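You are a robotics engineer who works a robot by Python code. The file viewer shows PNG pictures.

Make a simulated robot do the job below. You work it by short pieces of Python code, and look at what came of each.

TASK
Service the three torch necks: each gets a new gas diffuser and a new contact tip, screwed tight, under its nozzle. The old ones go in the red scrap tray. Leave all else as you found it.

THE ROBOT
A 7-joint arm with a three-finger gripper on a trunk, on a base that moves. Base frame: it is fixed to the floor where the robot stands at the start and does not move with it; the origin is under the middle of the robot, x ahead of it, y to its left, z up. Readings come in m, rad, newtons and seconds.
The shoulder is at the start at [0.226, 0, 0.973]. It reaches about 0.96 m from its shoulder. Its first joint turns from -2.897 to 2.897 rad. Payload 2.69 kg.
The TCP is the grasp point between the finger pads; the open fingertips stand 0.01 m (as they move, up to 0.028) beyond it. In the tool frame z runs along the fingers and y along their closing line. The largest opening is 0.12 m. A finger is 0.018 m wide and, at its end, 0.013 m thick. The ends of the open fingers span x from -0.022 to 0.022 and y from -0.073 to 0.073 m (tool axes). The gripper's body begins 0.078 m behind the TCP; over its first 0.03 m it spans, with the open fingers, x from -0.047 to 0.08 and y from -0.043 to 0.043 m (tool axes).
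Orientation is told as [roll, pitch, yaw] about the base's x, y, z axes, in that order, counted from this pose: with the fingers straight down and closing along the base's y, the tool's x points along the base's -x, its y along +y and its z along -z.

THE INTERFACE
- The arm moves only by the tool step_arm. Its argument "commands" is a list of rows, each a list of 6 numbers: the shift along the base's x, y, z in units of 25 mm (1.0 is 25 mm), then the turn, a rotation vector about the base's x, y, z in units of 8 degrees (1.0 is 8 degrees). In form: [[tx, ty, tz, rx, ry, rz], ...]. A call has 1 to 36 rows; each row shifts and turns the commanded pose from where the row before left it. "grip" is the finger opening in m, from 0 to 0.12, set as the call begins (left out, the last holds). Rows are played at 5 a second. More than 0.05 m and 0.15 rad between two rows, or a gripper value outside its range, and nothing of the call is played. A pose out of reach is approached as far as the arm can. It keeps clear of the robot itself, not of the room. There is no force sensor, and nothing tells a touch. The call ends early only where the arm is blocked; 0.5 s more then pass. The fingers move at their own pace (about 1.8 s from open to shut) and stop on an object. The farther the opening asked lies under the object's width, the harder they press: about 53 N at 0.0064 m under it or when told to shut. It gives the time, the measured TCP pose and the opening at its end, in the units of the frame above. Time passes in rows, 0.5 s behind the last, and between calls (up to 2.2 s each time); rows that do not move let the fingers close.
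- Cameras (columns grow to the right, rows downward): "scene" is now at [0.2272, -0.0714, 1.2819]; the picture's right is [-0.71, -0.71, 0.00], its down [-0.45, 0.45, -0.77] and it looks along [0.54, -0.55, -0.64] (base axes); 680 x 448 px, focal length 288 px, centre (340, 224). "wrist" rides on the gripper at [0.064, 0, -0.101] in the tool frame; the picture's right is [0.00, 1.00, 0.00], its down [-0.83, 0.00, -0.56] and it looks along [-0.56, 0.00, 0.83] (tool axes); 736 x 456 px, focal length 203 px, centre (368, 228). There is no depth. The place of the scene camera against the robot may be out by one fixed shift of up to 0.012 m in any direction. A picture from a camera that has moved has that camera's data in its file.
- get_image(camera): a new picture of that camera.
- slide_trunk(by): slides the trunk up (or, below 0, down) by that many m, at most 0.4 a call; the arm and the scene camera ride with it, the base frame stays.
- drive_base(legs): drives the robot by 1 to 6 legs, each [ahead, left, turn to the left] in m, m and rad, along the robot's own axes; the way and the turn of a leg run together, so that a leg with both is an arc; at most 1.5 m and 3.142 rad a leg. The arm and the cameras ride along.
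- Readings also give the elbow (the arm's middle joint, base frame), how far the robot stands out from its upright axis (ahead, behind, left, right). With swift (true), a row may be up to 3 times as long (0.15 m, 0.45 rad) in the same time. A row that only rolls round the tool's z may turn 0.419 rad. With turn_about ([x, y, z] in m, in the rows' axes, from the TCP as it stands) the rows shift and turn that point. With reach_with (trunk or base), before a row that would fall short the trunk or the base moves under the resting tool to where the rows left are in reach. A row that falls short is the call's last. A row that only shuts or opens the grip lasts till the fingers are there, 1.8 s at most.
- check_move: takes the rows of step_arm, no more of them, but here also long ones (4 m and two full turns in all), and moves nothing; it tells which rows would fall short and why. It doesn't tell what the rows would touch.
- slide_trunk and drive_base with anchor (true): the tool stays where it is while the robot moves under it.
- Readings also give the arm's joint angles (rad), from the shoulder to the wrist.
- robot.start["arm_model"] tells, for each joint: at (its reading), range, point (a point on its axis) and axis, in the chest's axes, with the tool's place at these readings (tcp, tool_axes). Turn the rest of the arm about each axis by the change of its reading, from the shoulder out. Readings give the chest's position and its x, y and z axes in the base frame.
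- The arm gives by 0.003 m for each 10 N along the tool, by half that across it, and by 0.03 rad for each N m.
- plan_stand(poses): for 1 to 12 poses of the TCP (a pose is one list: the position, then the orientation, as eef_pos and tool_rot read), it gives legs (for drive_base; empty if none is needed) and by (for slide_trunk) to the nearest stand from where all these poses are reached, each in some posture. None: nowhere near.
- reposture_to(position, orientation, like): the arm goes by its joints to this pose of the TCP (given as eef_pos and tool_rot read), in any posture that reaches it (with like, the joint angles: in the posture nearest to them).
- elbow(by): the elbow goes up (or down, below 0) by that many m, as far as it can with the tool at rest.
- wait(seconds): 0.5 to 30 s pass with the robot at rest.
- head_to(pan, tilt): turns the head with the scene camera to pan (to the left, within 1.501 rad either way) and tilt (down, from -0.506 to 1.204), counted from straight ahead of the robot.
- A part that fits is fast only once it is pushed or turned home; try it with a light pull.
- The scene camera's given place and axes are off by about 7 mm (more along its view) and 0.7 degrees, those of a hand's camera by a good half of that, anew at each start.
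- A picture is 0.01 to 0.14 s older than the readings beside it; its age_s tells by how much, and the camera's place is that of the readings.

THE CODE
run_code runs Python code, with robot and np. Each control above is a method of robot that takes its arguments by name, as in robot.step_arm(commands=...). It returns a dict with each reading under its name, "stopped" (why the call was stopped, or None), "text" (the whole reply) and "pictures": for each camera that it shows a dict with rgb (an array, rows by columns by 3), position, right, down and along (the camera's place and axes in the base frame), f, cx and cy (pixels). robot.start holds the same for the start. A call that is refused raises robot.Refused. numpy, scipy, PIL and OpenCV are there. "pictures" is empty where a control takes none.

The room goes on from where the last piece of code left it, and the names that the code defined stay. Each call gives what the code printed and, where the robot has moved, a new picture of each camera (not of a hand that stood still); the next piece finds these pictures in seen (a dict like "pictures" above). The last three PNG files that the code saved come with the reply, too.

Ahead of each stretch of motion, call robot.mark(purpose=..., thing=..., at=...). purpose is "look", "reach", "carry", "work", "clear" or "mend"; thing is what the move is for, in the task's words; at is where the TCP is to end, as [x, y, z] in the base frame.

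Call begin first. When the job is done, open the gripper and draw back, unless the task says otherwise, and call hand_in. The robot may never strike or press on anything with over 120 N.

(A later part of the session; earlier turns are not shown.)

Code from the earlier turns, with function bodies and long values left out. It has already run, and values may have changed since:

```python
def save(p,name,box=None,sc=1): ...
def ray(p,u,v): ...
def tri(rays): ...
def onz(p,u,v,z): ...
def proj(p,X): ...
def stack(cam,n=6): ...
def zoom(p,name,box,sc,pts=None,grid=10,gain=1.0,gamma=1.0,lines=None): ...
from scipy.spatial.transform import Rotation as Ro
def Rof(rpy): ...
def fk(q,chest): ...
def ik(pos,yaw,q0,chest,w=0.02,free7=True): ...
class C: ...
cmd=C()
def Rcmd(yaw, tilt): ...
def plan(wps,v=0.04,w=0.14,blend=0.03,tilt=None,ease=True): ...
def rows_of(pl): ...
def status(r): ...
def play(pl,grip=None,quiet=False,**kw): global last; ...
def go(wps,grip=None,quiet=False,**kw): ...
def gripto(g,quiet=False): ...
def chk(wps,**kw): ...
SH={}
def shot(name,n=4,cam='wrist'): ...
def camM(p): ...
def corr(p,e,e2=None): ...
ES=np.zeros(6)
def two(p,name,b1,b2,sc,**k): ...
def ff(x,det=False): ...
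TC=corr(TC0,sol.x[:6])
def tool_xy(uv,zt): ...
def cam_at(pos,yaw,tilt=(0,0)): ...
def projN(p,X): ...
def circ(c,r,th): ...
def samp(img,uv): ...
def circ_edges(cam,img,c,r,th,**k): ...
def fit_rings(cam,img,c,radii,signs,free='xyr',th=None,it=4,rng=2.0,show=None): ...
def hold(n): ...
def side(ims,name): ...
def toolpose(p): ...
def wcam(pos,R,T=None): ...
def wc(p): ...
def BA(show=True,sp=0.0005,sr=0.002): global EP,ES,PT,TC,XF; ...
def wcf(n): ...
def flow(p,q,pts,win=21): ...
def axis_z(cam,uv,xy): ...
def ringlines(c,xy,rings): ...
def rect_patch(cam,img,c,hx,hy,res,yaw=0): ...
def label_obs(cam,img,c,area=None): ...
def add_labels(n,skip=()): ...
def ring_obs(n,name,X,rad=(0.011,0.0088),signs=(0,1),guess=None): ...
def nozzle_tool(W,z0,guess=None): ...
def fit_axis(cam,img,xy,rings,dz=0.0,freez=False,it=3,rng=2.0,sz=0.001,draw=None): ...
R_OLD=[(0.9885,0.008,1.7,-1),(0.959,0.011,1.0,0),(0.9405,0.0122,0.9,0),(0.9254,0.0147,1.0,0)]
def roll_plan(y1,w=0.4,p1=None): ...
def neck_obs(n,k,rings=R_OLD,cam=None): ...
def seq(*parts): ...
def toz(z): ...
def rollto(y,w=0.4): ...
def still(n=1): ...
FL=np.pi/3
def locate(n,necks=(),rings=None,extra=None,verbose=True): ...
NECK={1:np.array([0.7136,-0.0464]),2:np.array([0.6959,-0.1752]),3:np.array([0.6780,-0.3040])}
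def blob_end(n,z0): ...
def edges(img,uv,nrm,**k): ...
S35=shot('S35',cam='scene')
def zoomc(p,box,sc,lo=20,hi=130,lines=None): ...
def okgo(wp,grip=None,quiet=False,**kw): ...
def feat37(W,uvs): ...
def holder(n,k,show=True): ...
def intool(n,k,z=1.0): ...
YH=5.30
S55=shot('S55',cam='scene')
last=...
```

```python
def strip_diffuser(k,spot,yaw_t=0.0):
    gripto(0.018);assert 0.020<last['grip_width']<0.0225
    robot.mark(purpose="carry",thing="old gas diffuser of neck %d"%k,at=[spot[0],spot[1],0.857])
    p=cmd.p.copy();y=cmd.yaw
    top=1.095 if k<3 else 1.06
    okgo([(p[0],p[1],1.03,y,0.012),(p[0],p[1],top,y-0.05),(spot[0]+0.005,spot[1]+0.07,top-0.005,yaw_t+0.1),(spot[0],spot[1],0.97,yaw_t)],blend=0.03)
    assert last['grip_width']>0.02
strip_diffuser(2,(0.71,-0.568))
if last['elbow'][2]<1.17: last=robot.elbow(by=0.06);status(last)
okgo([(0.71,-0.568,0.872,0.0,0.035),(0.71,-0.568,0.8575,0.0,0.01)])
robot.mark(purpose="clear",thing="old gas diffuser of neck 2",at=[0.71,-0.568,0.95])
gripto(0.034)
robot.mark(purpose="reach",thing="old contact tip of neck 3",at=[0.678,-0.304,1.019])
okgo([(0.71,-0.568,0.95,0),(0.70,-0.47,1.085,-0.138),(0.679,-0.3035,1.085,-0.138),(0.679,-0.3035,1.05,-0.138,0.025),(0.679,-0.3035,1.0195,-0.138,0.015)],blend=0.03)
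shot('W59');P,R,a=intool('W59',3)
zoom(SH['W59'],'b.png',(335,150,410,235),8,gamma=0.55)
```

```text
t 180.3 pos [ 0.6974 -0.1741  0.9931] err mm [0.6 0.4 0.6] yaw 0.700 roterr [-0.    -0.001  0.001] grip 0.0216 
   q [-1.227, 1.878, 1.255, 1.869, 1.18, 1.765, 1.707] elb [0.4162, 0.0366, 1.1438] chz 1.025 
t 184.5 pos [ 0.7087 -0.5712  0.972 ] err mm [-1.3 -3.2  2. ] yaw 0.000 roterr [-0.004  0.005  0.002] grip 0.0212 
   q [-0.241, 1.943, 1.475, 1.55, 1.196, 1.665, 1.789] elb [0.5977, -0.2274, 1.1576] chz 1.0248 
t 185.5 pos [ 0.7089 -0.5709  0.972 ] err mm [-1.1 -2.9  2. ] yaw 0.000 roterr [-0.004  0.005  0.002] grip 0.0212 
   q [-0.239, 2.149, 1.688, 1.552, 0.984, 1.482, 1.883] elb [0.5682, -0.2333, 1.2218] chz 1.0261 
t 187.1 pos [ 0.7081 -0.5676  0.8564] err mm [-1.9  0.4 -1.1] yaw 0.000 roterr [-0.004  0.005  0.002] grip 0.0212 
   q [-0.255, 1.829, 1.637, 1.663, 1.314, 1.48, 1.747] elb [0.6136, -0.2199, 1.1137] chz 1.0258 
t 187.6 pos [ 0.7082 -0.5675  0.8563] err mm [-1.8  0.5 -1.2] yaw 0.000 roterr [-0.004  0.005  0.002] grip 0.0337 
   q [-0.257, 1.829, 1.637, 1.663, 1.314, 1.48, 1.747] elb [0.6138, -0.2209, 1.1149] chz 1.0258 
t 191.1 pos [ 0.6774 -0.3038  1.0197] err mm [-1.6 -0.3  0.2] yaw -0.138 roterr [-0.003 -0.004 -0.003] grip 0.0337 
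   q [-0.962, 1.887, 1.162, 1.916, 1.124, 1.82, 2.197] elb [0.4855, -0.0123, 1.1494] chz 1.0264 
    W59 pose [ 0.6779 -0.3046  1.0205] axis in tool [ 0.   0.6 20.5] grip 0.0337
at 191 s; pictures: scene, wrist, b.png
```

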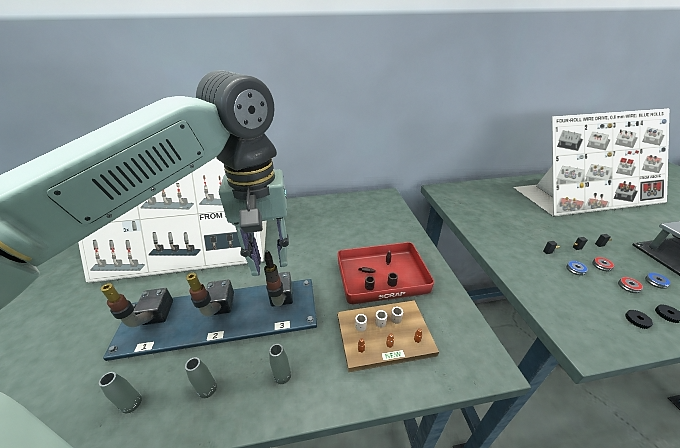

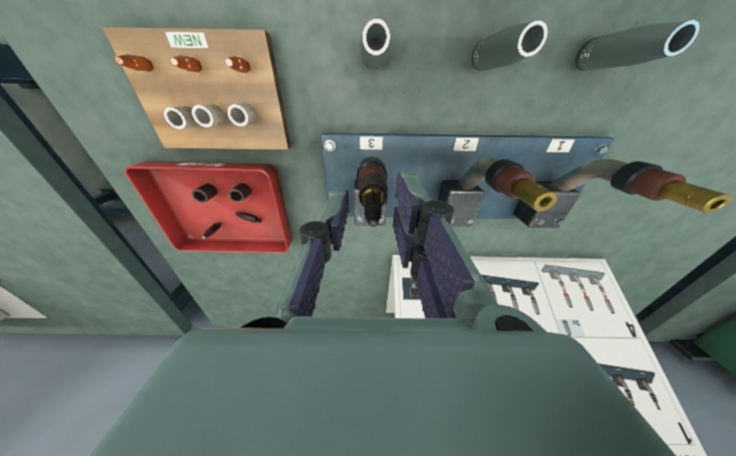

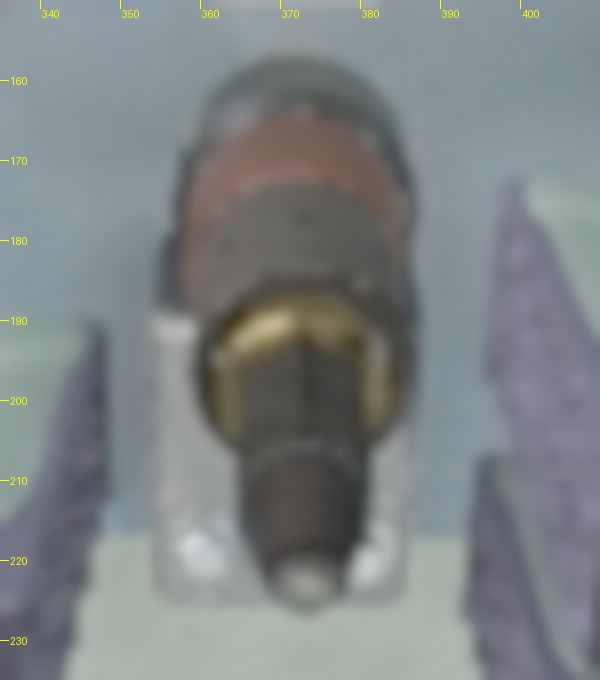

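```python
p=cmd.p+[0,0,-0.0008]
play([(p,cmd.yaw,cmd.tilt)]*3,grip=0.0)
robot.mark(purpose="work",thing="old contact tip of neck 3",at=list(p))
YH=4.98
play(seq(toz(1.020),rollto(0.4,w=0.2),rollto(YH)))
zt=1.020
for i in range(4):
    play(seq(toz(zt),still(),rollto(YH-5*FL)),grip=0.024,quiet=True)
    play(seq(still(),toz(zt+(0.002 if i<3 else 0.0055)),rollto(YH if i<3 else 5.02)),grip=0.007)
    zt+=0.001
shot('W60');intool('W60',3)
side([zoomc(SH[n],(352,170,396,240),10) for n in('W54','W60')],'a.png')
```

```text
t 192.7 pos [ 0.6777 -0.305   1.0196] err mm [-1.3 -1.5  0.9] yaw -0.138 roterr [-0.005 -0.003 -0.003] grip 0.0108 
   q [-0.962, 1.885, 1.164, 1.918, 1.124, 1.817, 2.199] elb [0.4896, -0.0133, 1.1501] chz 1.0264 
t 196.6 pos [ 0.6765 -0.3039  1.0199] err mm [-2.5 -0.4 -0.1] yaw 4.980 roterr [-0.004  0.005  0.   ] grip 0.0108 
   q [-1.016, 2.014, 1.241, 1.913, 1.033, 1.702, -2.855] elb [0.4653, -0.0159, 1.1903] chz 1.0264 
t 204.5 pos [ 0.6779 -0.3051  1.0202] err mm [-1.1 -1.6 -1.8] yaw 4.980 roterr [-0.001  0.005  0.002] grip 0.0109 
   q [-1.018, 2.03, 1.248, 1.909, 1.023, 1.695, -2.848] elb [0.4633, -0.0185, 1.1939] chz 1.0243 
t 213.0 pos [ 0.6776 -0.3044  1.0218] err mm [-1.4 -0.9 -1.2] yaw 4.980 roterr [-0.005  0.004  0.006] grip 0.0108 
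   q [-1.026, 2.039, 1.251, 1.913, 1.016, 1.681, -2.847] elb [0.4601, -0.019, 1.1977] chz 1.0269 
t 221.1 pos [ 0.6769 -0.3045  1.0235] err mm [-2.1 -1.  -0.5] yaw 4.980 roterr [-0.004  0.008  0.006] grip 0.0111 
   q [-1.025, 2.054, 1.257, 1.902, 1.002, 1.679, -2.836] elb [0.4604, -0.0214, 1.1993] chz 1.0242 
t 229.6 pos [ 0.6793 -0.3043  1.0287] err mm [ 0.3 -0.8  0.2] yaw 5.020 roterr [-0.001 -0.001  0.006] grip 0.0109 
   q [-1.023, 2.053, 1.248, 1.899, 1.009, 1.688, -2.88] elb [0.4609, -0.0198, 1.1997] chz 1.0251 
    W60 pose [ 0.6793 -0.3039  1.0285] axis in tool [ 0.3 -1.3 28.5] grip 0.0109
at 230 s; pictures: scene, wrist, a.png
```

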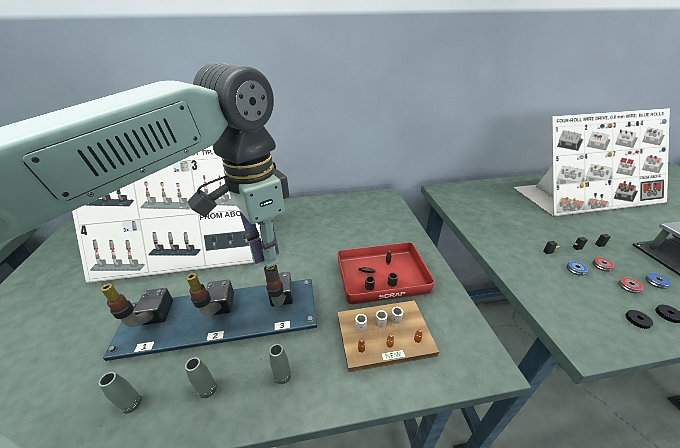

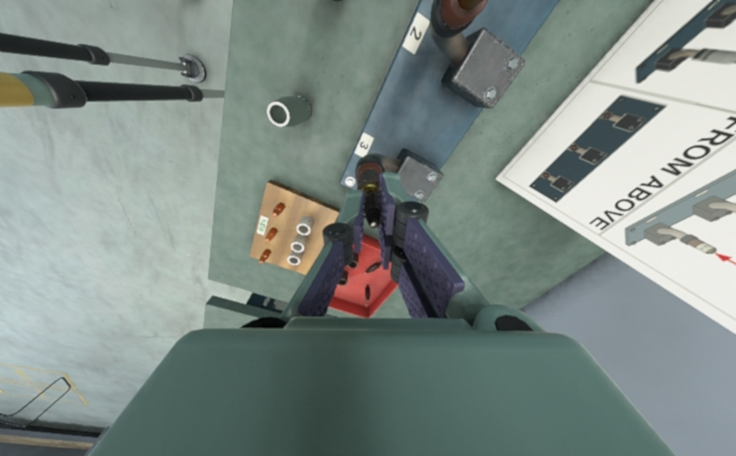

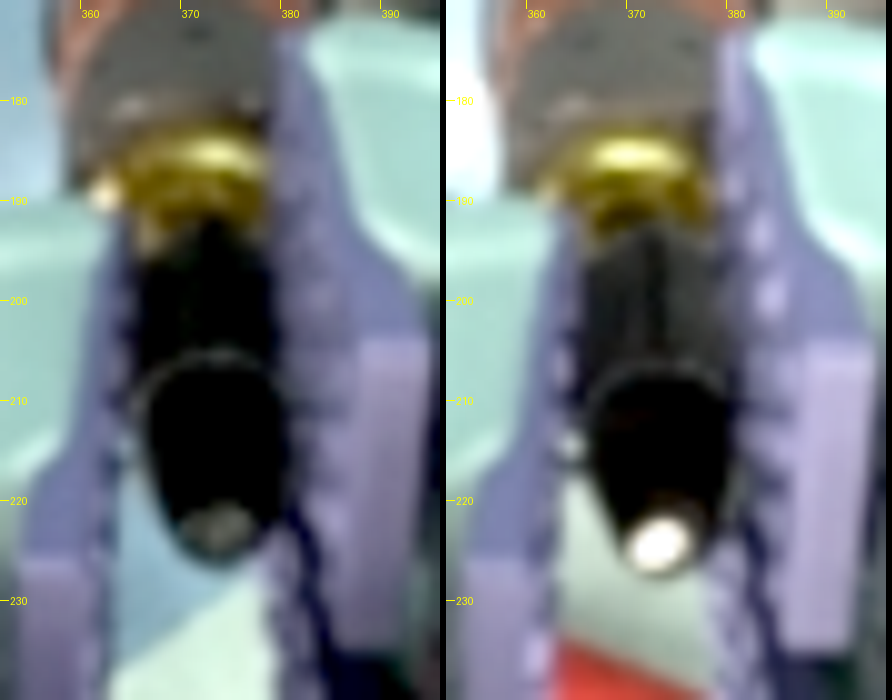

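```python
robot.mark(purpose="carry",thing="old contact tip of neck 3",at=[0.787,-0.511,0.864])
okgo([(cmd.p[0],cmd.p[1],1.04,5.0,0.012),(cmd.p[0],cmd.p[1],1.06,4.85,0.03),(0.775,-0.47,1.04,3.6,0.035),(0.787,-0.511,0.93,3.0,0.035),(0.787,-0.511,0.878,3.0,0.03),(0.787,-0.511,0.8635,3.0,0.01)],blend=0.03)
shot('W61')
robot.mark(purpose="clear",thing="old contact tip of neck 3",at=[0.787,-0.511,0.95])
gripto(0.028)
shot('W62')
robot.mark(purpose="reach",thing="old gas diffuser of neck 3",at=[0.678,-0.304,0.992])
okgo([(0.787,-0.511,0.93,3.0,0.03),(0.77,-0.47,1.05,3.0)],quiet=True,ease=True) if False else None
wp=[(0.787,-0.511,0.94,3.0,0.03),(0.765,-0.46,1.055,3.0),(0.679,-0.3035,1.055,3.0),(0.679,-0.3035,1.03,3.0,0.02),(0.679,-0.3035,0.9925,3.0,0.015)]
okgo(wp,grip=0.038,blend=0.025)
shot('W63');locate('W63',(1,2,3));X,P,R=holder('W63',3)
side([zoom(SH[n],None,(320,150,430,260),6,gamma=0.6) for n in('W61','W62')],'a.png')
```

```text
t 234.1 pos [ 0.786  -0.5113  0.8645] err mm [-1.  -0.3  1. ] yaw 3.000 roterr [0.003 0.001 0.003] grip 0.0109 
   q [-0.319, 1.679, 1.494, 1.487, 1.47, 1.662, -1.044] elb [0.6152, -0.1959, 1.0634] chz 1.0237 
t 234.8 pos [ 0.7859 -0.5114  0.8646] err mm [-1.1 -0.4  1.1] yaw 3.000 roterr [0.003 0.001 0.003] grip 0.0276 
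   q [-0.319, 1.679, 1.494, 1.487, 1.47, 1.66, -1.044] elb [0.6152, -0.1959, 1.0634] chz 1.0237 
t 238.3 pos [ 0.6794 -0.3039  0.9901] err mm [ 0.4 -0.4 -2.4] yaw 3.000 roterr [0.003 0.003 0.003] grip 0.0379 
   q [-0.97, 1.868, 1.218, 1.957, 1.157, 1.773, -0.949] elb [0.4865, -0.0128, 1.1454] chz 1.0246 
W63 ['l1', 'l2', 'NEW', 'k1', 'k2', 'k3'] pose [ 0.6799 -0.3047  0.9919] d [ 0.5 -0.4  0.9 -2.8 -1.5  2.7] res 0.65
W63 holder (array([ 0.6785, -0.3043,  0.9886]), array([0.0079, 0.004 ]), 0.1812789725129985, [62, 67]) in tool [-0.0014 -0.0003  0.0033]
at 238 s; pictures: scene, wrist, a.png
```

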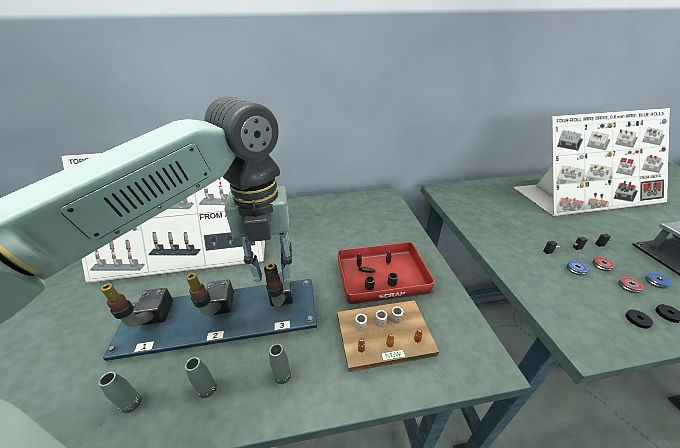

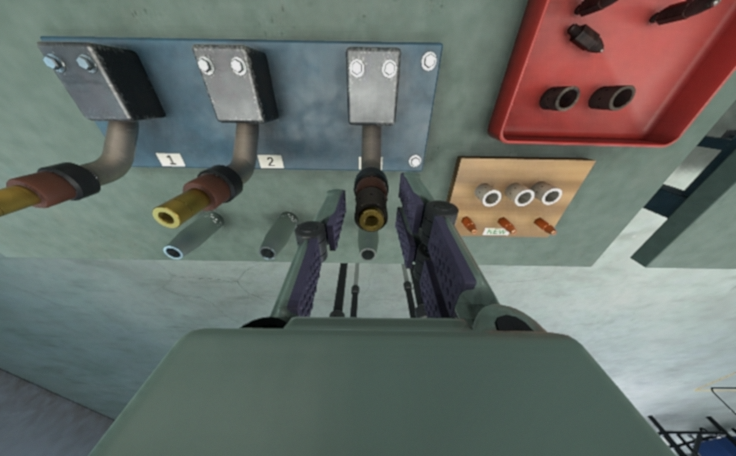

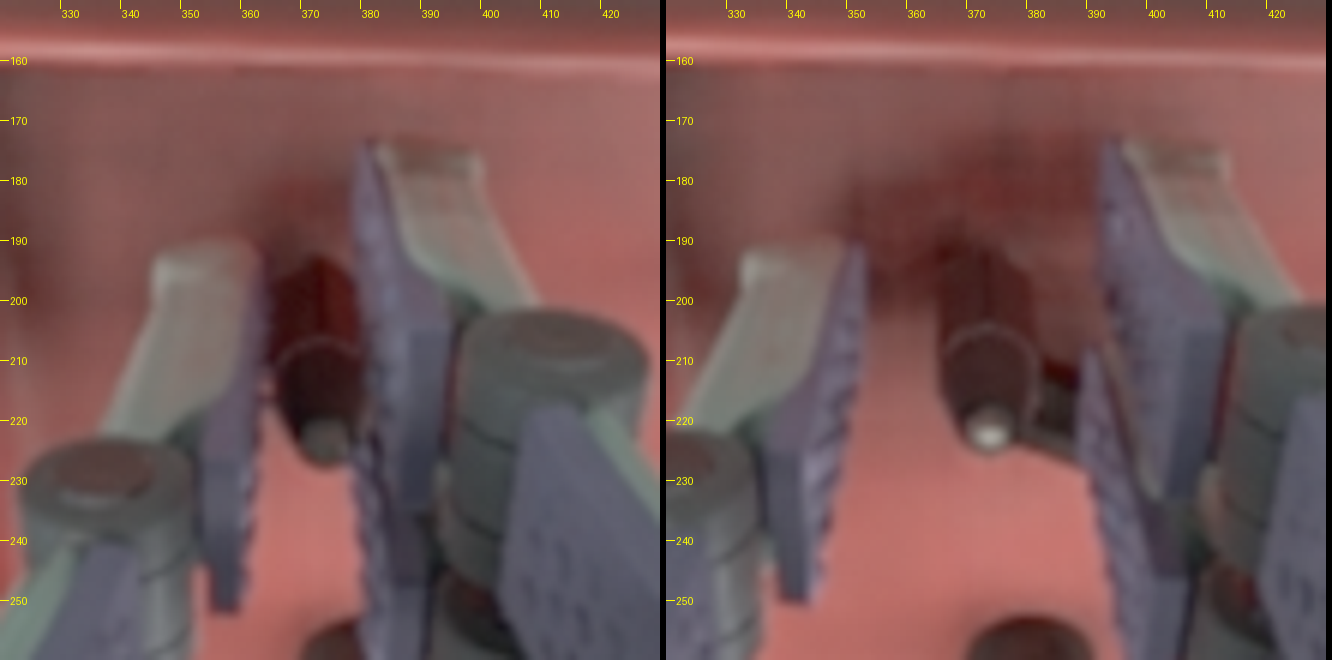

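```python
q35=[-0.26,1.82,1.412,1.408,1.344,1.768,-1.258];ch=np.array(last['chest position'])
_,_,pts=fk(q35,ch);u=pts[3]-pts[1];w=pts[5]-pts[3];ax=np.cross(u,w);ax/=np.linalg.norm(ax);ax*=np.sign(ax[2])
x,res=tri([ray(corr(S35,ES),170.3,217.3),(pts[3],ax)]);print('elbow face offset',(x-pts[3])@ax,res,ax)
p=cmd.p+np.r_[(X-P)[:2]*0.8,0.0005]
play([(p,cmd.yaw,cmd.tilt)]*3,grip=0.018);assert 0.020<last['grip_width']<0.0225
robot.mark(purpose="carry",thing="old gas diffuser of neck 3",at=[0.739,-0.611,0.857])
okgo([(p[0],p[1],1.03,3.0,0.012),(p[0],p[1],1.06,3.0),(0.73,-0.55,1.04,3.0),(0.739,-0.611,0.95,3.0)],blend=0.025)
shot('W64')
```

```text
elbow face offset 0.04595561565140144 [0.0009545283800662012, 0.00095452838006616] [-0.276   0.0903  0.9569]
t 239.0 pos [ 0.678  -0.3045  0.9917] err mm [ 0.1 -1.4 -1.3] yaw 3.000 roterr [0.005 0.002 0.005] grip 0.0212 
   q [-0.972, 1.869, 1.216, 1.96, 1.154, 1.773, -0.951] elb [0.4842, -0.0101, 1.1437] chz 1.0246 
t 242.3 pos [ 0.7373 -0.6136  0.9503] err mm [-1.7 -2.6  0.3] yaw 3.000 roterr [ 0.002  0.001 -0.003] grip 0.0212 
   q [-0.086, 1.915, 1.566, 1.358, 1.234, 1.649, -1.147] elb [0.6073, -0.2812, 1.1456] chz 1.0235
at 242 s; pictures: scene, wrist
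```

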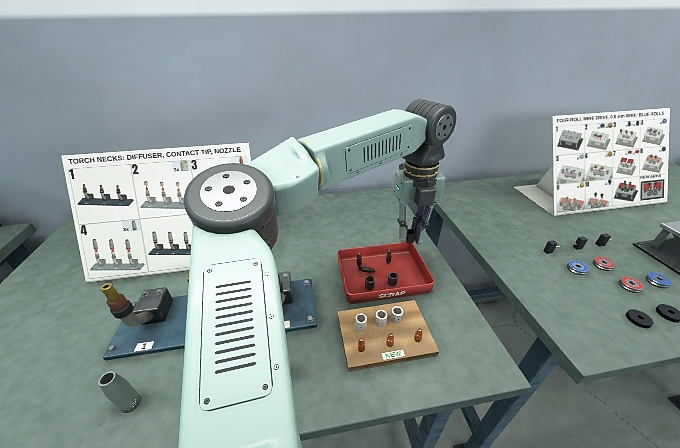

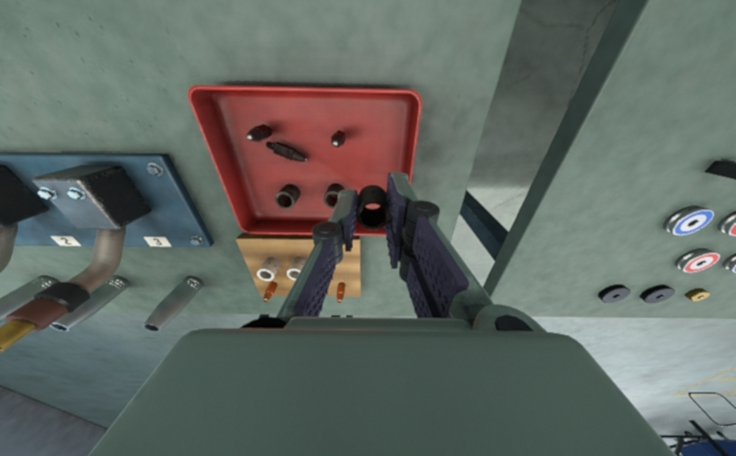

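```python
c=wc(SH['W64']);P,R=toolpose(SH['W64'])
print('inner rim in tool',R.T@(onz(c,416,140,0.851)-P),'floor edge',R.T@(onz(c,407,140,0.823)-P))
okgo([(0.739,-0.609,0.872,3.0,0.03),(0.739,-0.609,0.857,3.0,0.01)])
robot.mark(purpose="clear",thing="old gas diffuser of neck 3",at=[0.739,-0.609,0.94])
gripto(0.03)
YB=-0.138+np.pi/2
robot.mark(purpose="reach",thing="new gas diffuser",at=[0.6148,-0.4526,0.868])
okgo([(0.739,-0.609,0.93,2.98,0.03),(0.70,-0.56,0.96,2.4),(0.6158,-0.4516,0.95,YB),(0.6158,-0.4516,0.90,YB,0.02)],grip=0.034,blend=0.025)
shot('W65');print(toolpose(SH['W65'])[0])
zoom(SH['W65'],'a.png',(240,60,520,260),4.8,gamma=0.9)
```

```text
inner rim in tool [0.0301 0.0418 0.0989] floor edge [0.025  0.0382 0.127 ]
t 244.0 pos [ 0.7371 -0.6109  0.8555] err mm [-1.9 -1.9 -1.5] yaw 3.000 roterr [ 0.001  0.001 -0.003] grip 0.0212 
   q [-0.108, 1.803, 1.66, 1.45, 1.328, 1.513, -1.185] elb [0.6167, -0.2689, 1.1028] chz 1.0235 
t 244.5 pos [ 0.7369 -0.611   0.8553] err mm [-2.1 -2.  -1.7] yaw 3.000 roterr [ 0.001  0.001 -0.003] grip 0.0302 
   q [-0.108, 1.803, 1.66, 1.45, 1.328, 1.513, -1.185] elb [0.6167, -0.2689, 1.1028] chz 1.0235 
t 248.3 pos [ 0.6148 -0.4512  0.901 ] err mm [-1.   0.4  1. ] yaw 1.433 roterr [-0.002 -0.006  0.003] grip 0.0343 
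   q [-0.63, 1.766, 1.361, 2.147, 1.3, 1.637, 0.155] elb [0.5713, -0.0947, 1.1007] chz 1.0267 
[ 0.6138 -0.4519  0.9007]
at 248 s; pictures: scene, wrist, a.png
```

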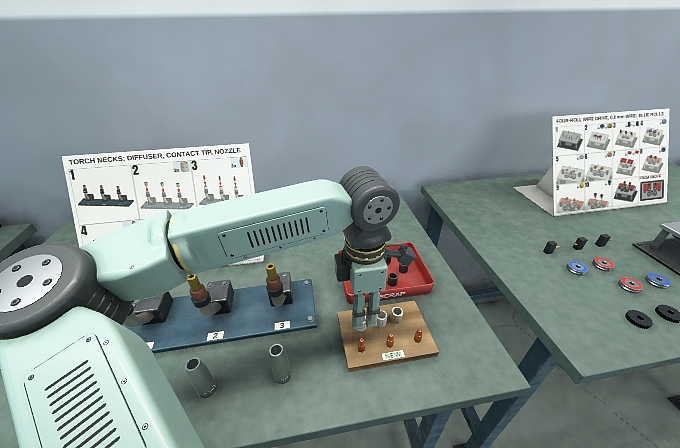

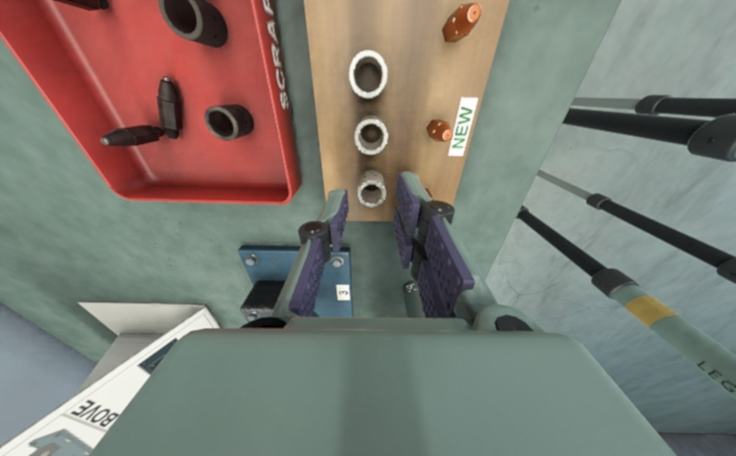

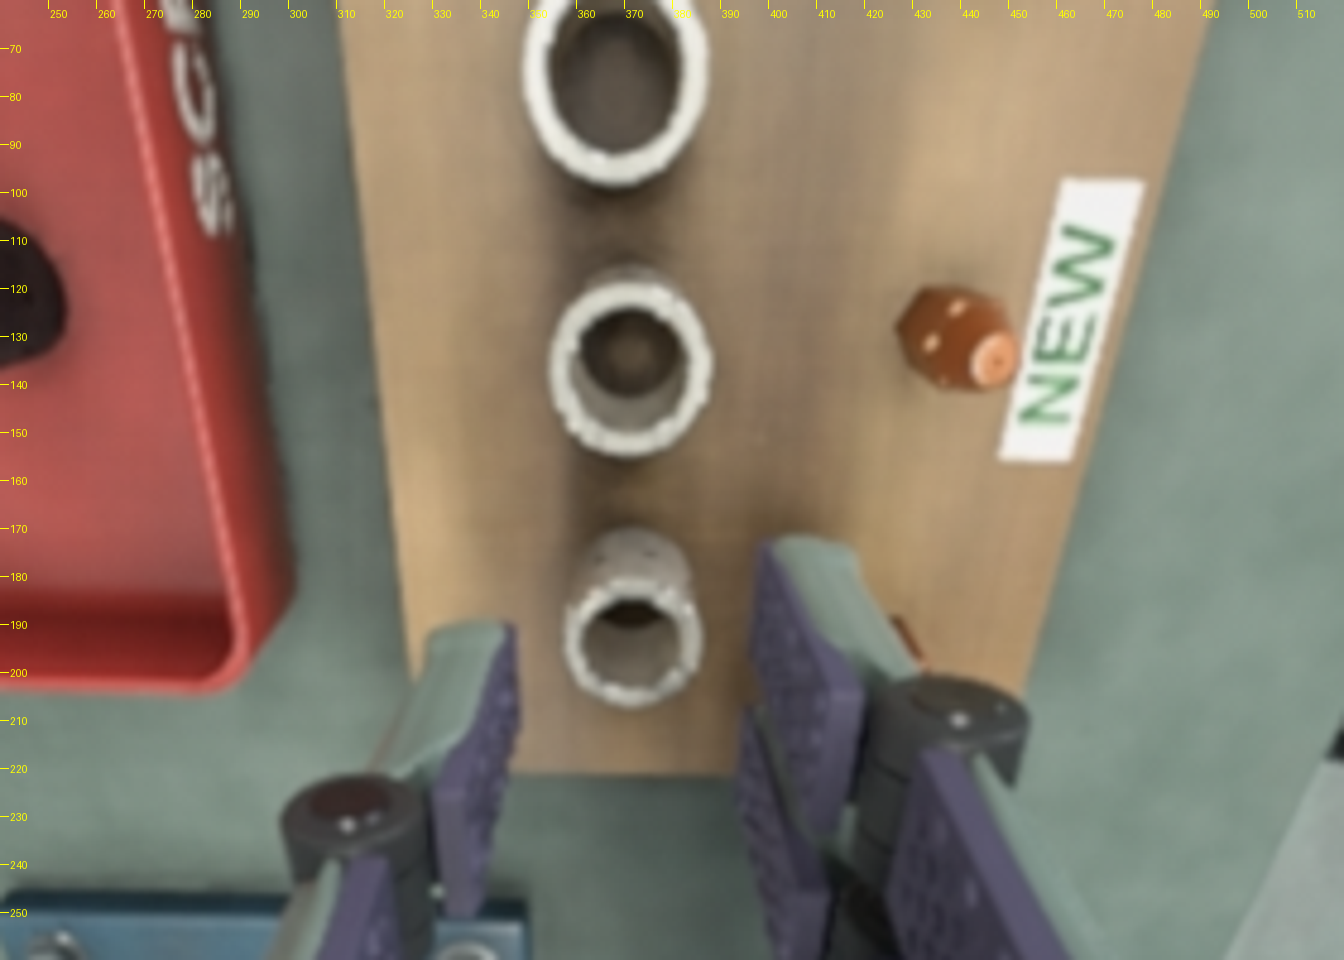

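```python
RD=[0.011,0.0082]
def diff_world(n,key,z=0.8602):
    W=SH[n];c=wc(W);o=fit_rings(c,W['rgb'],np.r_[PT[key][:2],z],RD,[-1,1],rng=2.0);P,R=toolpose(W)
    print(n,key,o,'in tool',(R.T@(o[0]-P)*1000).round(1));return o[0],P,R
for k in('dB','dC','dA'): X,P,R=diff_world('W65',k)
p=np.r_[cmd.p[:2]+(X-P)[:2]-0.0004*R[:2,1],0.8686]
play(plan([(p[0],p[1],p[2],YB,0.012)]))
shot('W66');X,P,R=diff_world('W66','dA')
zoom(SH['W66'],'a.png',(330,170,420,250),9,gamma=0.9)
```

```text
W65 dB (array([ 0.6099, -0.4933,  0.8602]), array([0.0113, 0.0083]), 0.14989242380434148, [72, 72]) in tool [41.6 -1.3 40.5]
W65 dC (array([ 0.6079, -0.527 ,  0.8602]), array([0.0112, 0.0083]), 0.11052231136905274, [72, 72]) in tool [75.2 -3.7 40.5]
W65 dA (array([ 0.614 , -0.4522,  0.8602]), array([0.0112, 0.0081]), 0.2078878085365201, [70, 72]) in tool [ 0.2  0.  40.5]
t 249.6 pos [ 0.616  -0.4521  0.8687] err mm [-0.4 -0.2  0.1] yaw 1.433 roterr [-0.002 -0.006  0.005] grip 0.0343 
   q [-0.627, 1.731, 1.433, 2.164, 1.367, 1.595, 0.15] elb [0.5735, -0.0939, 1.0856] chz 1.0267 
W66 dA (array([ 0.6142, -0.452 ,  0.8602]), array([0.0113, 0.0083]), 0.20176103608637044, [71, 70]) in tool [-0.7  2.   8.6]
at 250 s; pictures: scene, wrist, a.png
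```

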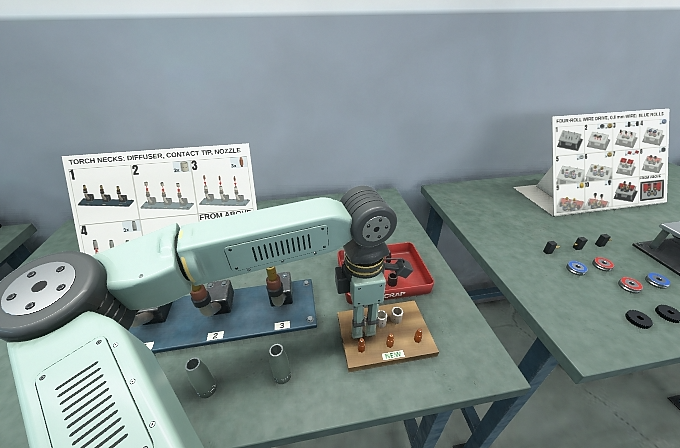

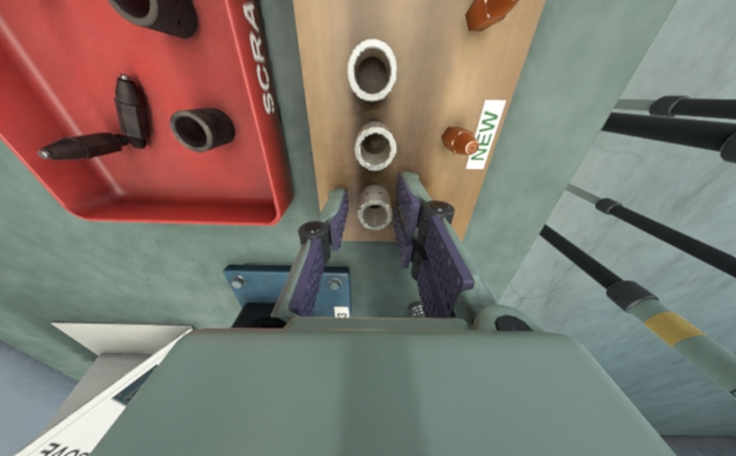

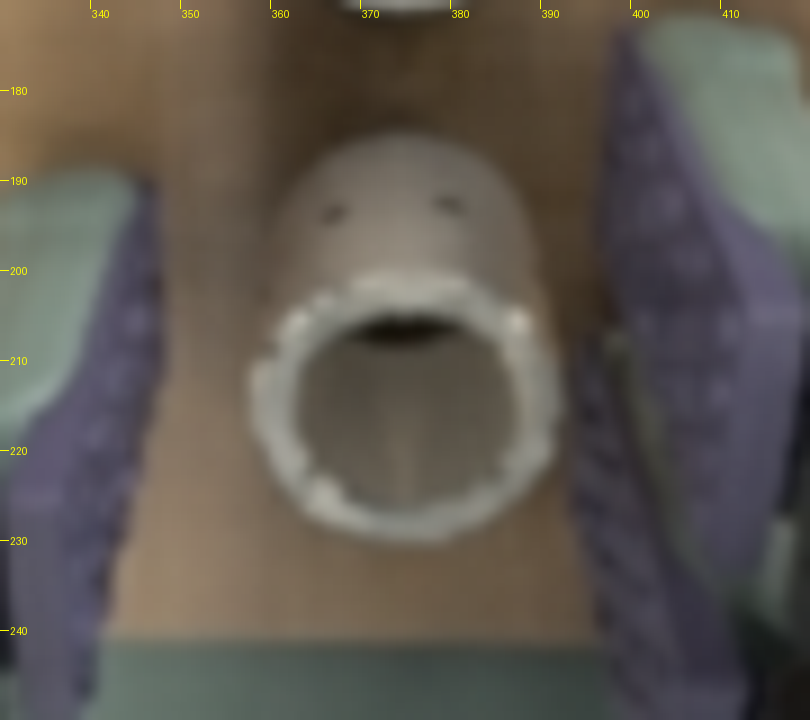

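```python
R_BARE=[(0.959,0.0122,1.2,0),(0.9405,0.0122,0.9,0),(0.9254,0.0147,1.0,0)]
p=cmd.p+R@np.array([-0.0007,0.0014,0])
play([(p,cmd.yaw,cmd.tilt)]*3,grip=0.018);assert 0.020<last['grip_width']<0.023
shot('W67')
robot.mark(purpose="carry",thing="new gas diffuser for neck 1",at=[0.7136,-0.0464,0.9926])
okgo([(p[0],p[1],0.90,YB,0.02),(p[0],p[1],1.06,YB),(0.70,-0.09,1.06,YB),(0.7146,-0.0456,1.055,YB,0.02),(0.7146,-0.0456,1.030,YB,0.01)],blend=0.04)
shot('W68')
def diff_inhand(n,zt=0.0085):
    W=SH[n];o=fit_rings(TC,W['rgb'],[0,0.0004,zt],[0.0112,0.0083],[-1,1],rng=2.0)
    b,per,L=fit_axis(TC,W['rgb'],o[0][:2],[(zt+0.0252,0.011,1.1,-1)],rng=1.5)
    print(n,'in hand top',(o[0]*1000).round(2),o[1:],'bottom',(b*1000).round(2),per);return o[0],b
diff_inhand('W67');diff_inhand('W68')
side([zoom(SH[n],None,(340,145,410,240),9,gamma=0.7) for n in('W67','W68')],'a.png')
```

```text
t 250.4 pos [ 0.6153 -0.4525  0.868 ] err mm [ 0.2 -1.5 -0.6] yaw 1.433 roterr [-0.002 -0.006  0.005] grip 0.0207 
   q [-0.63, 1.73, 1.433, 2.168, 1.367, 1.595, 0.15] elb [0.5714, -0.0917, 1.0899] chz 1.0267 
t 254.9 pos [ 0.7148 -0.0467  1.029 ] err mm [ 0.2 -1.1 -1. ] yaw 1.433 roterr [0.003 0.002 0.004] grip 0.0207 
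   q [-1.319, 1.895, 1.258, 1.585, 1.229, 1.864, 1.333] elb [0.3844, 0.0459, 1.15] chz 1.0242 
W67 in hand top [-0.79  0.1   8.5 ] (array([0.0112, 0.0084]), 0.30529684989891465, [71, 68]) bottom [-0.18  0.34 -0.  ] [(15, -0.0)]
W68 in hand top [-0.88  0.19  8.5 ] (array([0.0111, 0.0085]), 0.10711916163906995, [68, 70]) bottom [-0.09  0.05 -0.  ] [(12, -0.01)]
at 255 s; pictures: scene, wrist, a.png
```

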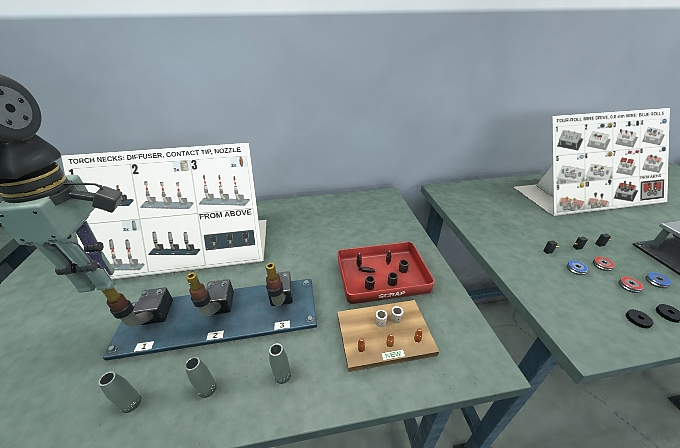

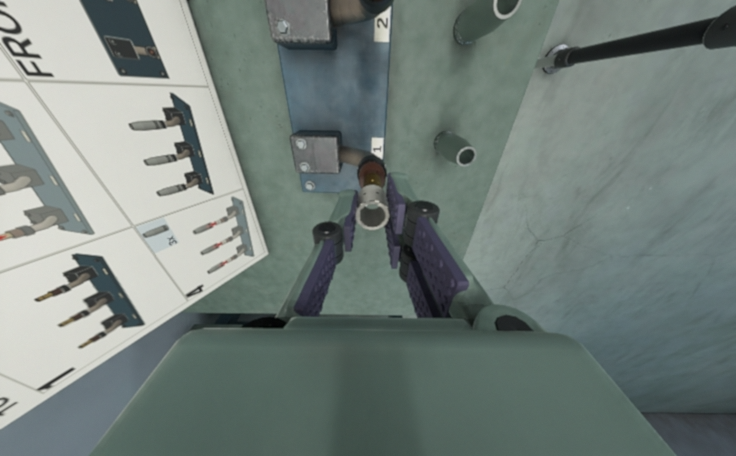

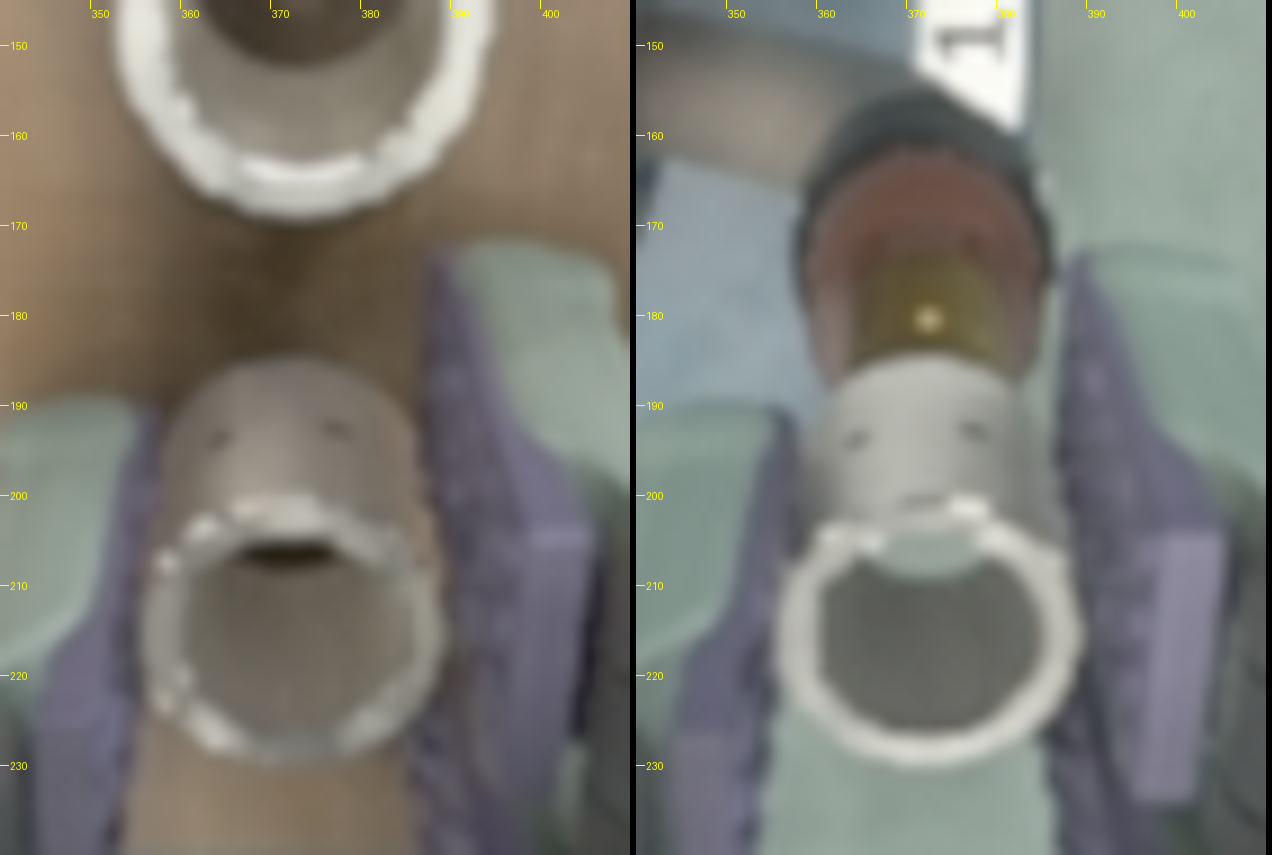

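```python
R_BARE=[(0.959,0.008,1.0,0),(0.9405,0.0122,0.9,0),(0.9254,0.0147,1.0,0)]
def neck_in_tool(n,k,rings,z=0.9886,draw=None):
    P,R=locate(n,[j for j in(1,2,3)],rings=rings,verbose=False)
    x,per,L=fit_axis(wcf(n),SH[n]['rgb'],NECK[k],rings)
    a=R.T@(np.r_[NECK[k],z]-P);b=R.T@(np.r_[x[:2],z]-P)
    print(n,'pose',P,'tilt',Ro.from_matrix(R@Rof([0,0,SH[n]['cmd'][1]]).T).as_rotvec().round(3),'neck in tool',(a*1000).round(1),'own edges',(b*1000).round(1),per)
    if draw: zoom(SH[n],draw,(340,145,410,240),9,gamma=0.7,lines=L)
    return P,R,(a+b)/2
neck_in_tool('W45',1,R_OLD[1:]);neck_in_tool('W46',1,R_OLD[2:]);diff_inhand('W46')
neck_in_tool('W43',1,R_OLD[2:]);
P,R,a=neck_in_tool('W68',1,R_BARE,draw='a.png')
```

```text
W45 pose [ 0.7134 -0.0474  0.9934] tilt [-0.003 -0.003  0.005] neck in tool [-0.8  0.6  4.8] own edges [-0.9  0.4  4.8] [(11, 0.28), (10, -0.12), (14, -0.02)]
W46 pose [ 0.7135 -0.0465  1.0027] tilt [-0.005 -0.001  0.005] neck in tool [-0.2  0.1 14.1] own edges [-0.3  0.1 14.1] [(9, -0.04), (13, 0.03)]
W46 in hand top [-0.38  0.24  8.5 ] (array([0.0106, 0.0083]), 0.17904351995873602, [32, 58]) bottom [-1.11  0.23  0.  ] [(9, 0.04)]
W43 pose [ 0.7143 -0.0471  1.0307] tilt [-0.004 -0.003  0.005] neck in tool [ 0.1  1.2 42.1] own edges [ 0.6  0.6 42.1] [(11, -0.63), (11, 0.34)]
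W68 pose [ 0.7143 -0.0469  1.0291] tilt [0.003 0.002 0.006] neck in tool [-0.4  0.7 40.5] own edges [-0.4  0.6 40.5] [(12, 0.01), (12, -0.16), (13, 0.19)]
at 255 s; pictures: a.png
```

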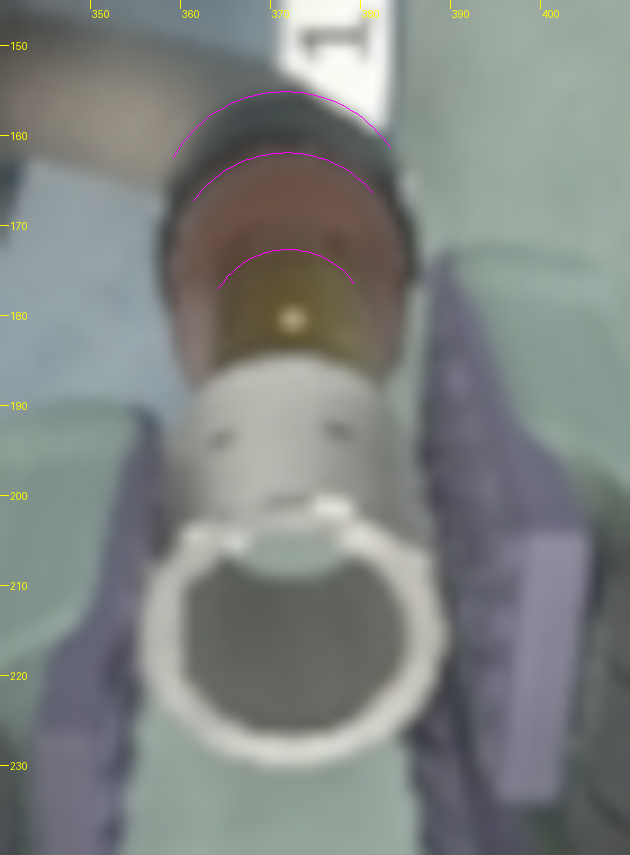

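```python
robot.mark(purpose="work",thing="new gas diffuser for neck 1",at=[0.7136,-0.0464,0.9926])
p=cmd.p+R@np.array([0,0.0004,0])
go([(p[0],p[1],1.0175,YB,0.003)])
shot('W69');P,R,a=neck_in_tool('W69',1,R_BARE[1:]);diff_inhand('W69')
zoom(SH['W69'],'a.png',(340,145,410,240),9,gamma=0.7)
```

```text
t 256.2 pos [ 0.7141 -0.0469  1.0226] err mm [-0.1 -1.4  5.1] yaw 1.433 roterr [ 0.    -0.006  0.002] grip 0.0207 
   q [-1.326, 1.883, 1.262, 1.6, 1.237, 1.85, 1.33] elb [0.385, 0.0497, 1.1484] chz 1.0245 
W69 pose [ 0.7141 -0.0471  1.0225] tilt [ 0.    -0.005  0.006] neck in tool [-0.6  0.7 33.9] own edges [ 0.4  0.4 33.9] [(11, -0.15), (13, 0.16)]
W69 in hand top [-0.89  0.16  8.5 ] (array([0.0111, 0.0085]), 0.11850074018841987, [71, 72]) bottom [-0.11  0.11 -0.  ] [(12, -0.02)]
at 256 s; pictures: scene, wrist, a.png
```

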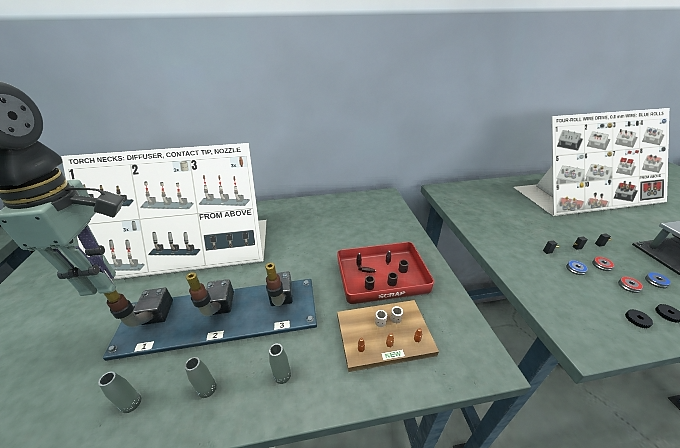

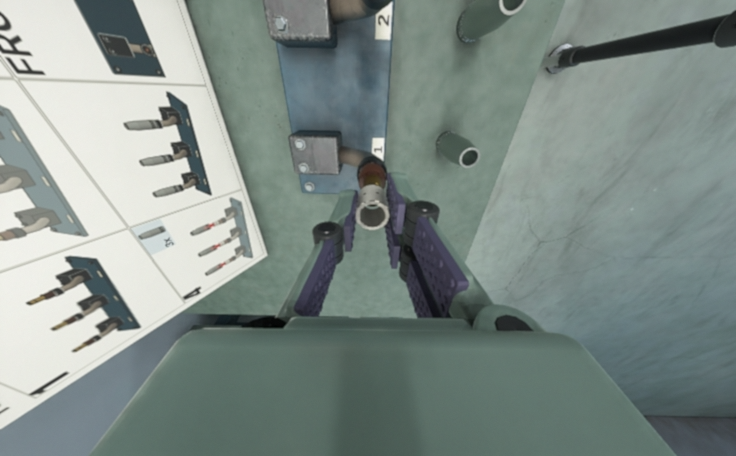

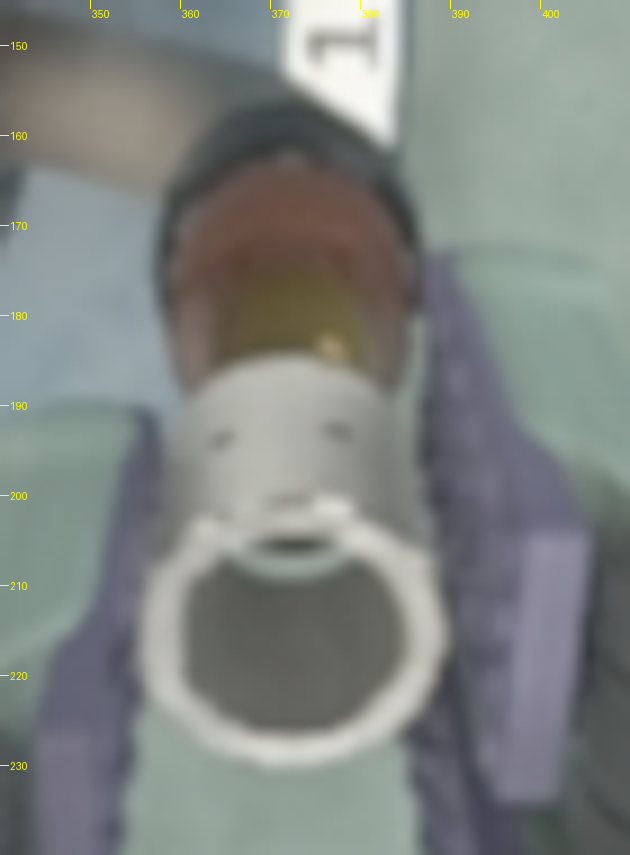

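```python
W=stack('wrist',10)
th=np.linspace(0,2*np.pi,73)
L=[projN(TC,circ([-0.0005,0.0001,0.0337],0.0084,th)),projN(TC,circ([-0.0005,0.0001,0.0337],0.011,th))]
side([zoom(W,None,(354,168,392,215),18,gamma=0.7),zoom(W,None,(354,168,392,215),18,gamma=0.7,lines=L)],'a.png')
s=np.arange(200,213,0.5)
for n,w in(('now',W),('W68',SH['W68']),('W67',SH['W67'])): print(n,[(float(v),int(g)) for v,g in zip(s,samp(w['rgb'],np.stack([372.3+0*s,s],-1))[:,1])])
for x in(-0.001,0,0.001): print(x,projN(TC,[[x-0.008,0,0.0339],[x-0.0084,0,0.0337],[x+0.011,0,0.0337]])[:,1])
```

```text
now [(200.0, 128), (200.5, 120), (201.0, 125), (201.5, 138), (202.0, 153), (202.5, 163), (203.0, 165), (203.5, 157), (204.0, 136), (204.5, 105), (205.0, 71), (205.5, 50), (206.0, 57), (206.5, 81), (207.0, 107), (207.5, 126), (208.0, 131), (208.5, 122), (209.0, 103), (209.5, 82), (210.0, 67), (210.5, 59), (211.0, 57), (211.5, 58), (212.0, 58), (212.5, 58)]
W68 [(200.0, 132), (200.5, 124), (201.0, 127), (201.5, 139), (202.0, 151), (202.5, 161), (203.0, 163), (203.5, 160), (204.0, 151), (204.5, 142), (205.0, 136), (205.5, 133), (206.0, 133), (206.5, 134), (207.0, 135), (207.5, 134), (208.0, 130), (208.5, 120), (209.0, 103), (209.5, 85), (210.0, 72), (210.5, 65), (211.0, 63), (211.5, 64), (212.0, 64), (212.5, 64)]
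W67 [(200.0, 136), (200.5, 149), (201.0, 157), (201.5, 160), (202.0, 162), (202.5, 163), (203.0, 162), (203.5, 153), (204.0, 132), (204.5, 103), (205.0, 70), (205.5, 41), (206.0, 23), (206.5, 14), (207.0, 14), (207.5, 19), (208.0, 29), (208.5, 40), (209.0, 50), (209.5, 58), (210.0, 61), (210.5, 62), (211.0, 61), (211.5, 61), (212.0, 61), (212.5, 61)]
-0.001 [208.7128 209.2846 185.883 ]
0 [207.5816 208.1558 184.5846]
0.001 [206.4425 207.019  183.2765]
at 256 s; pictures: a.png
```

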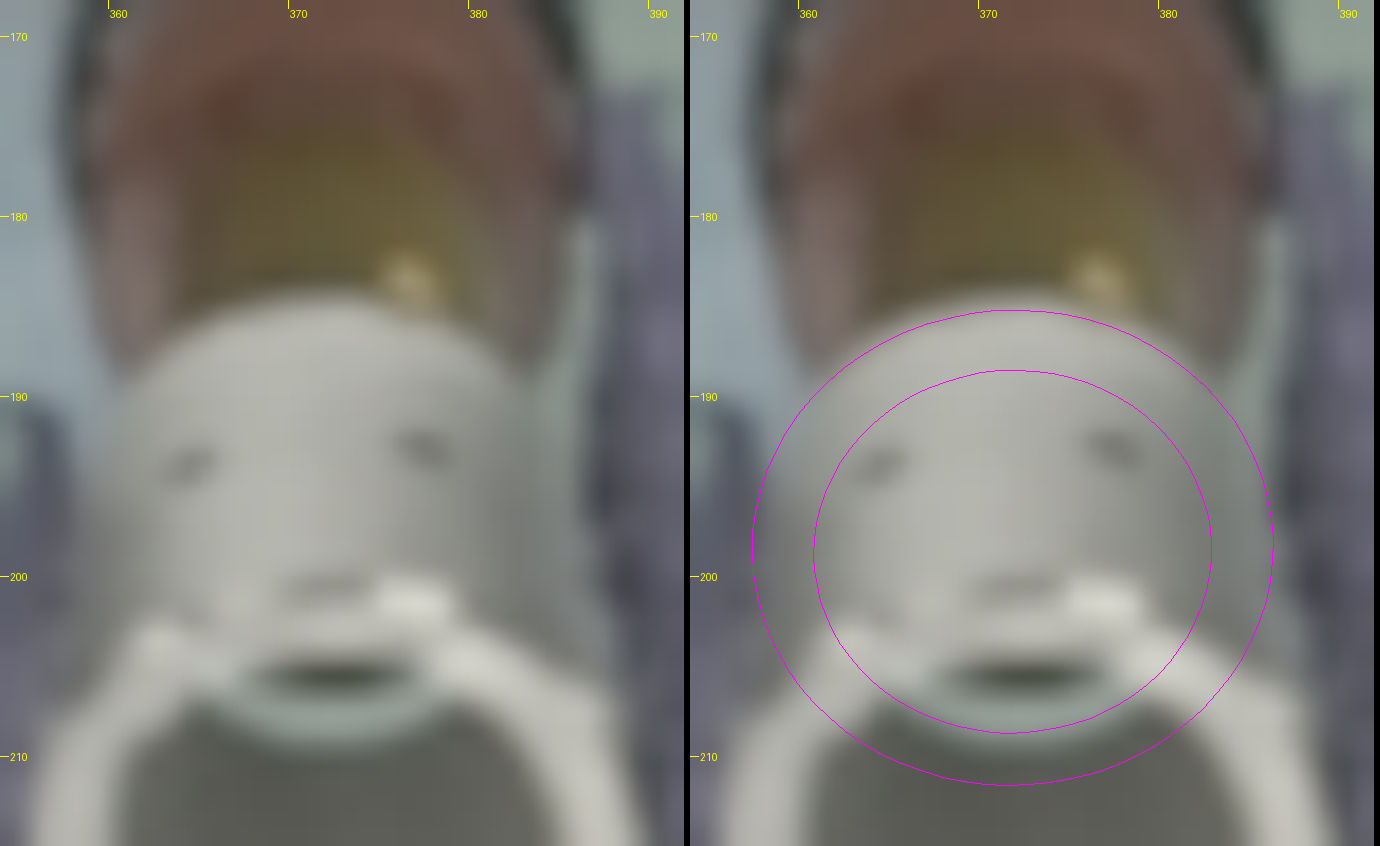

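```python
p0=cmd.p.copy();ex,ey=R[:,0].copy(),R[:,1].copy();ex[2]=ey[2]=0
def pt(dx,dy,z): return (np.r_[(p0+ex*dx/1000+ey*dy/1000)[:2],z],cmd.yaw,cmd.tilt.copy())
play([pt(0.2,0.1,1.0213),pt(0.7,0.3,1.0213),pt(1.2,0.45,1.0210),pt(1.5,0.5,1.0195)])
shot('W70');P,R,a=neck_in_tool('W70',1,R_BARE[1:]);diff_inhand('W70')
zoom(SH['W70'],'a.png',(354,158,392,215),16,gamma=0.7)
```

```text
t 257.3 pos [ 0.7134 -0.0462  1.0193] err mm [-0.1  0.8 -0.2] yaw 1.433 roterr [ 0.001 -0.     0.003] grip 0.0207 
   q [-1.328, 1.881, 1.265, 1.606, 1.237, 1.85, 1.326] elb [0.3853, 0.0454, 1.1436] chz 1.0242 
W70 pose [ 0.7137 -0.0469  1.0193] tilt [0.002 0.    0.005] neck in tool [-0.5  0.1 30.7] own edges [-0.4 -0.3 30.7] [(12, -0.09), (13, 0.01)]
W70 in hand top [-0.91  0.19  8.5 ] (array([0.0111, 0.0084]), 0.1135512635199066, [70, 72]) bottom [-0.05  0.13  0.  ] [(14, -0.02)]
at 257 s; pictures: scene, wrist, a.png
```

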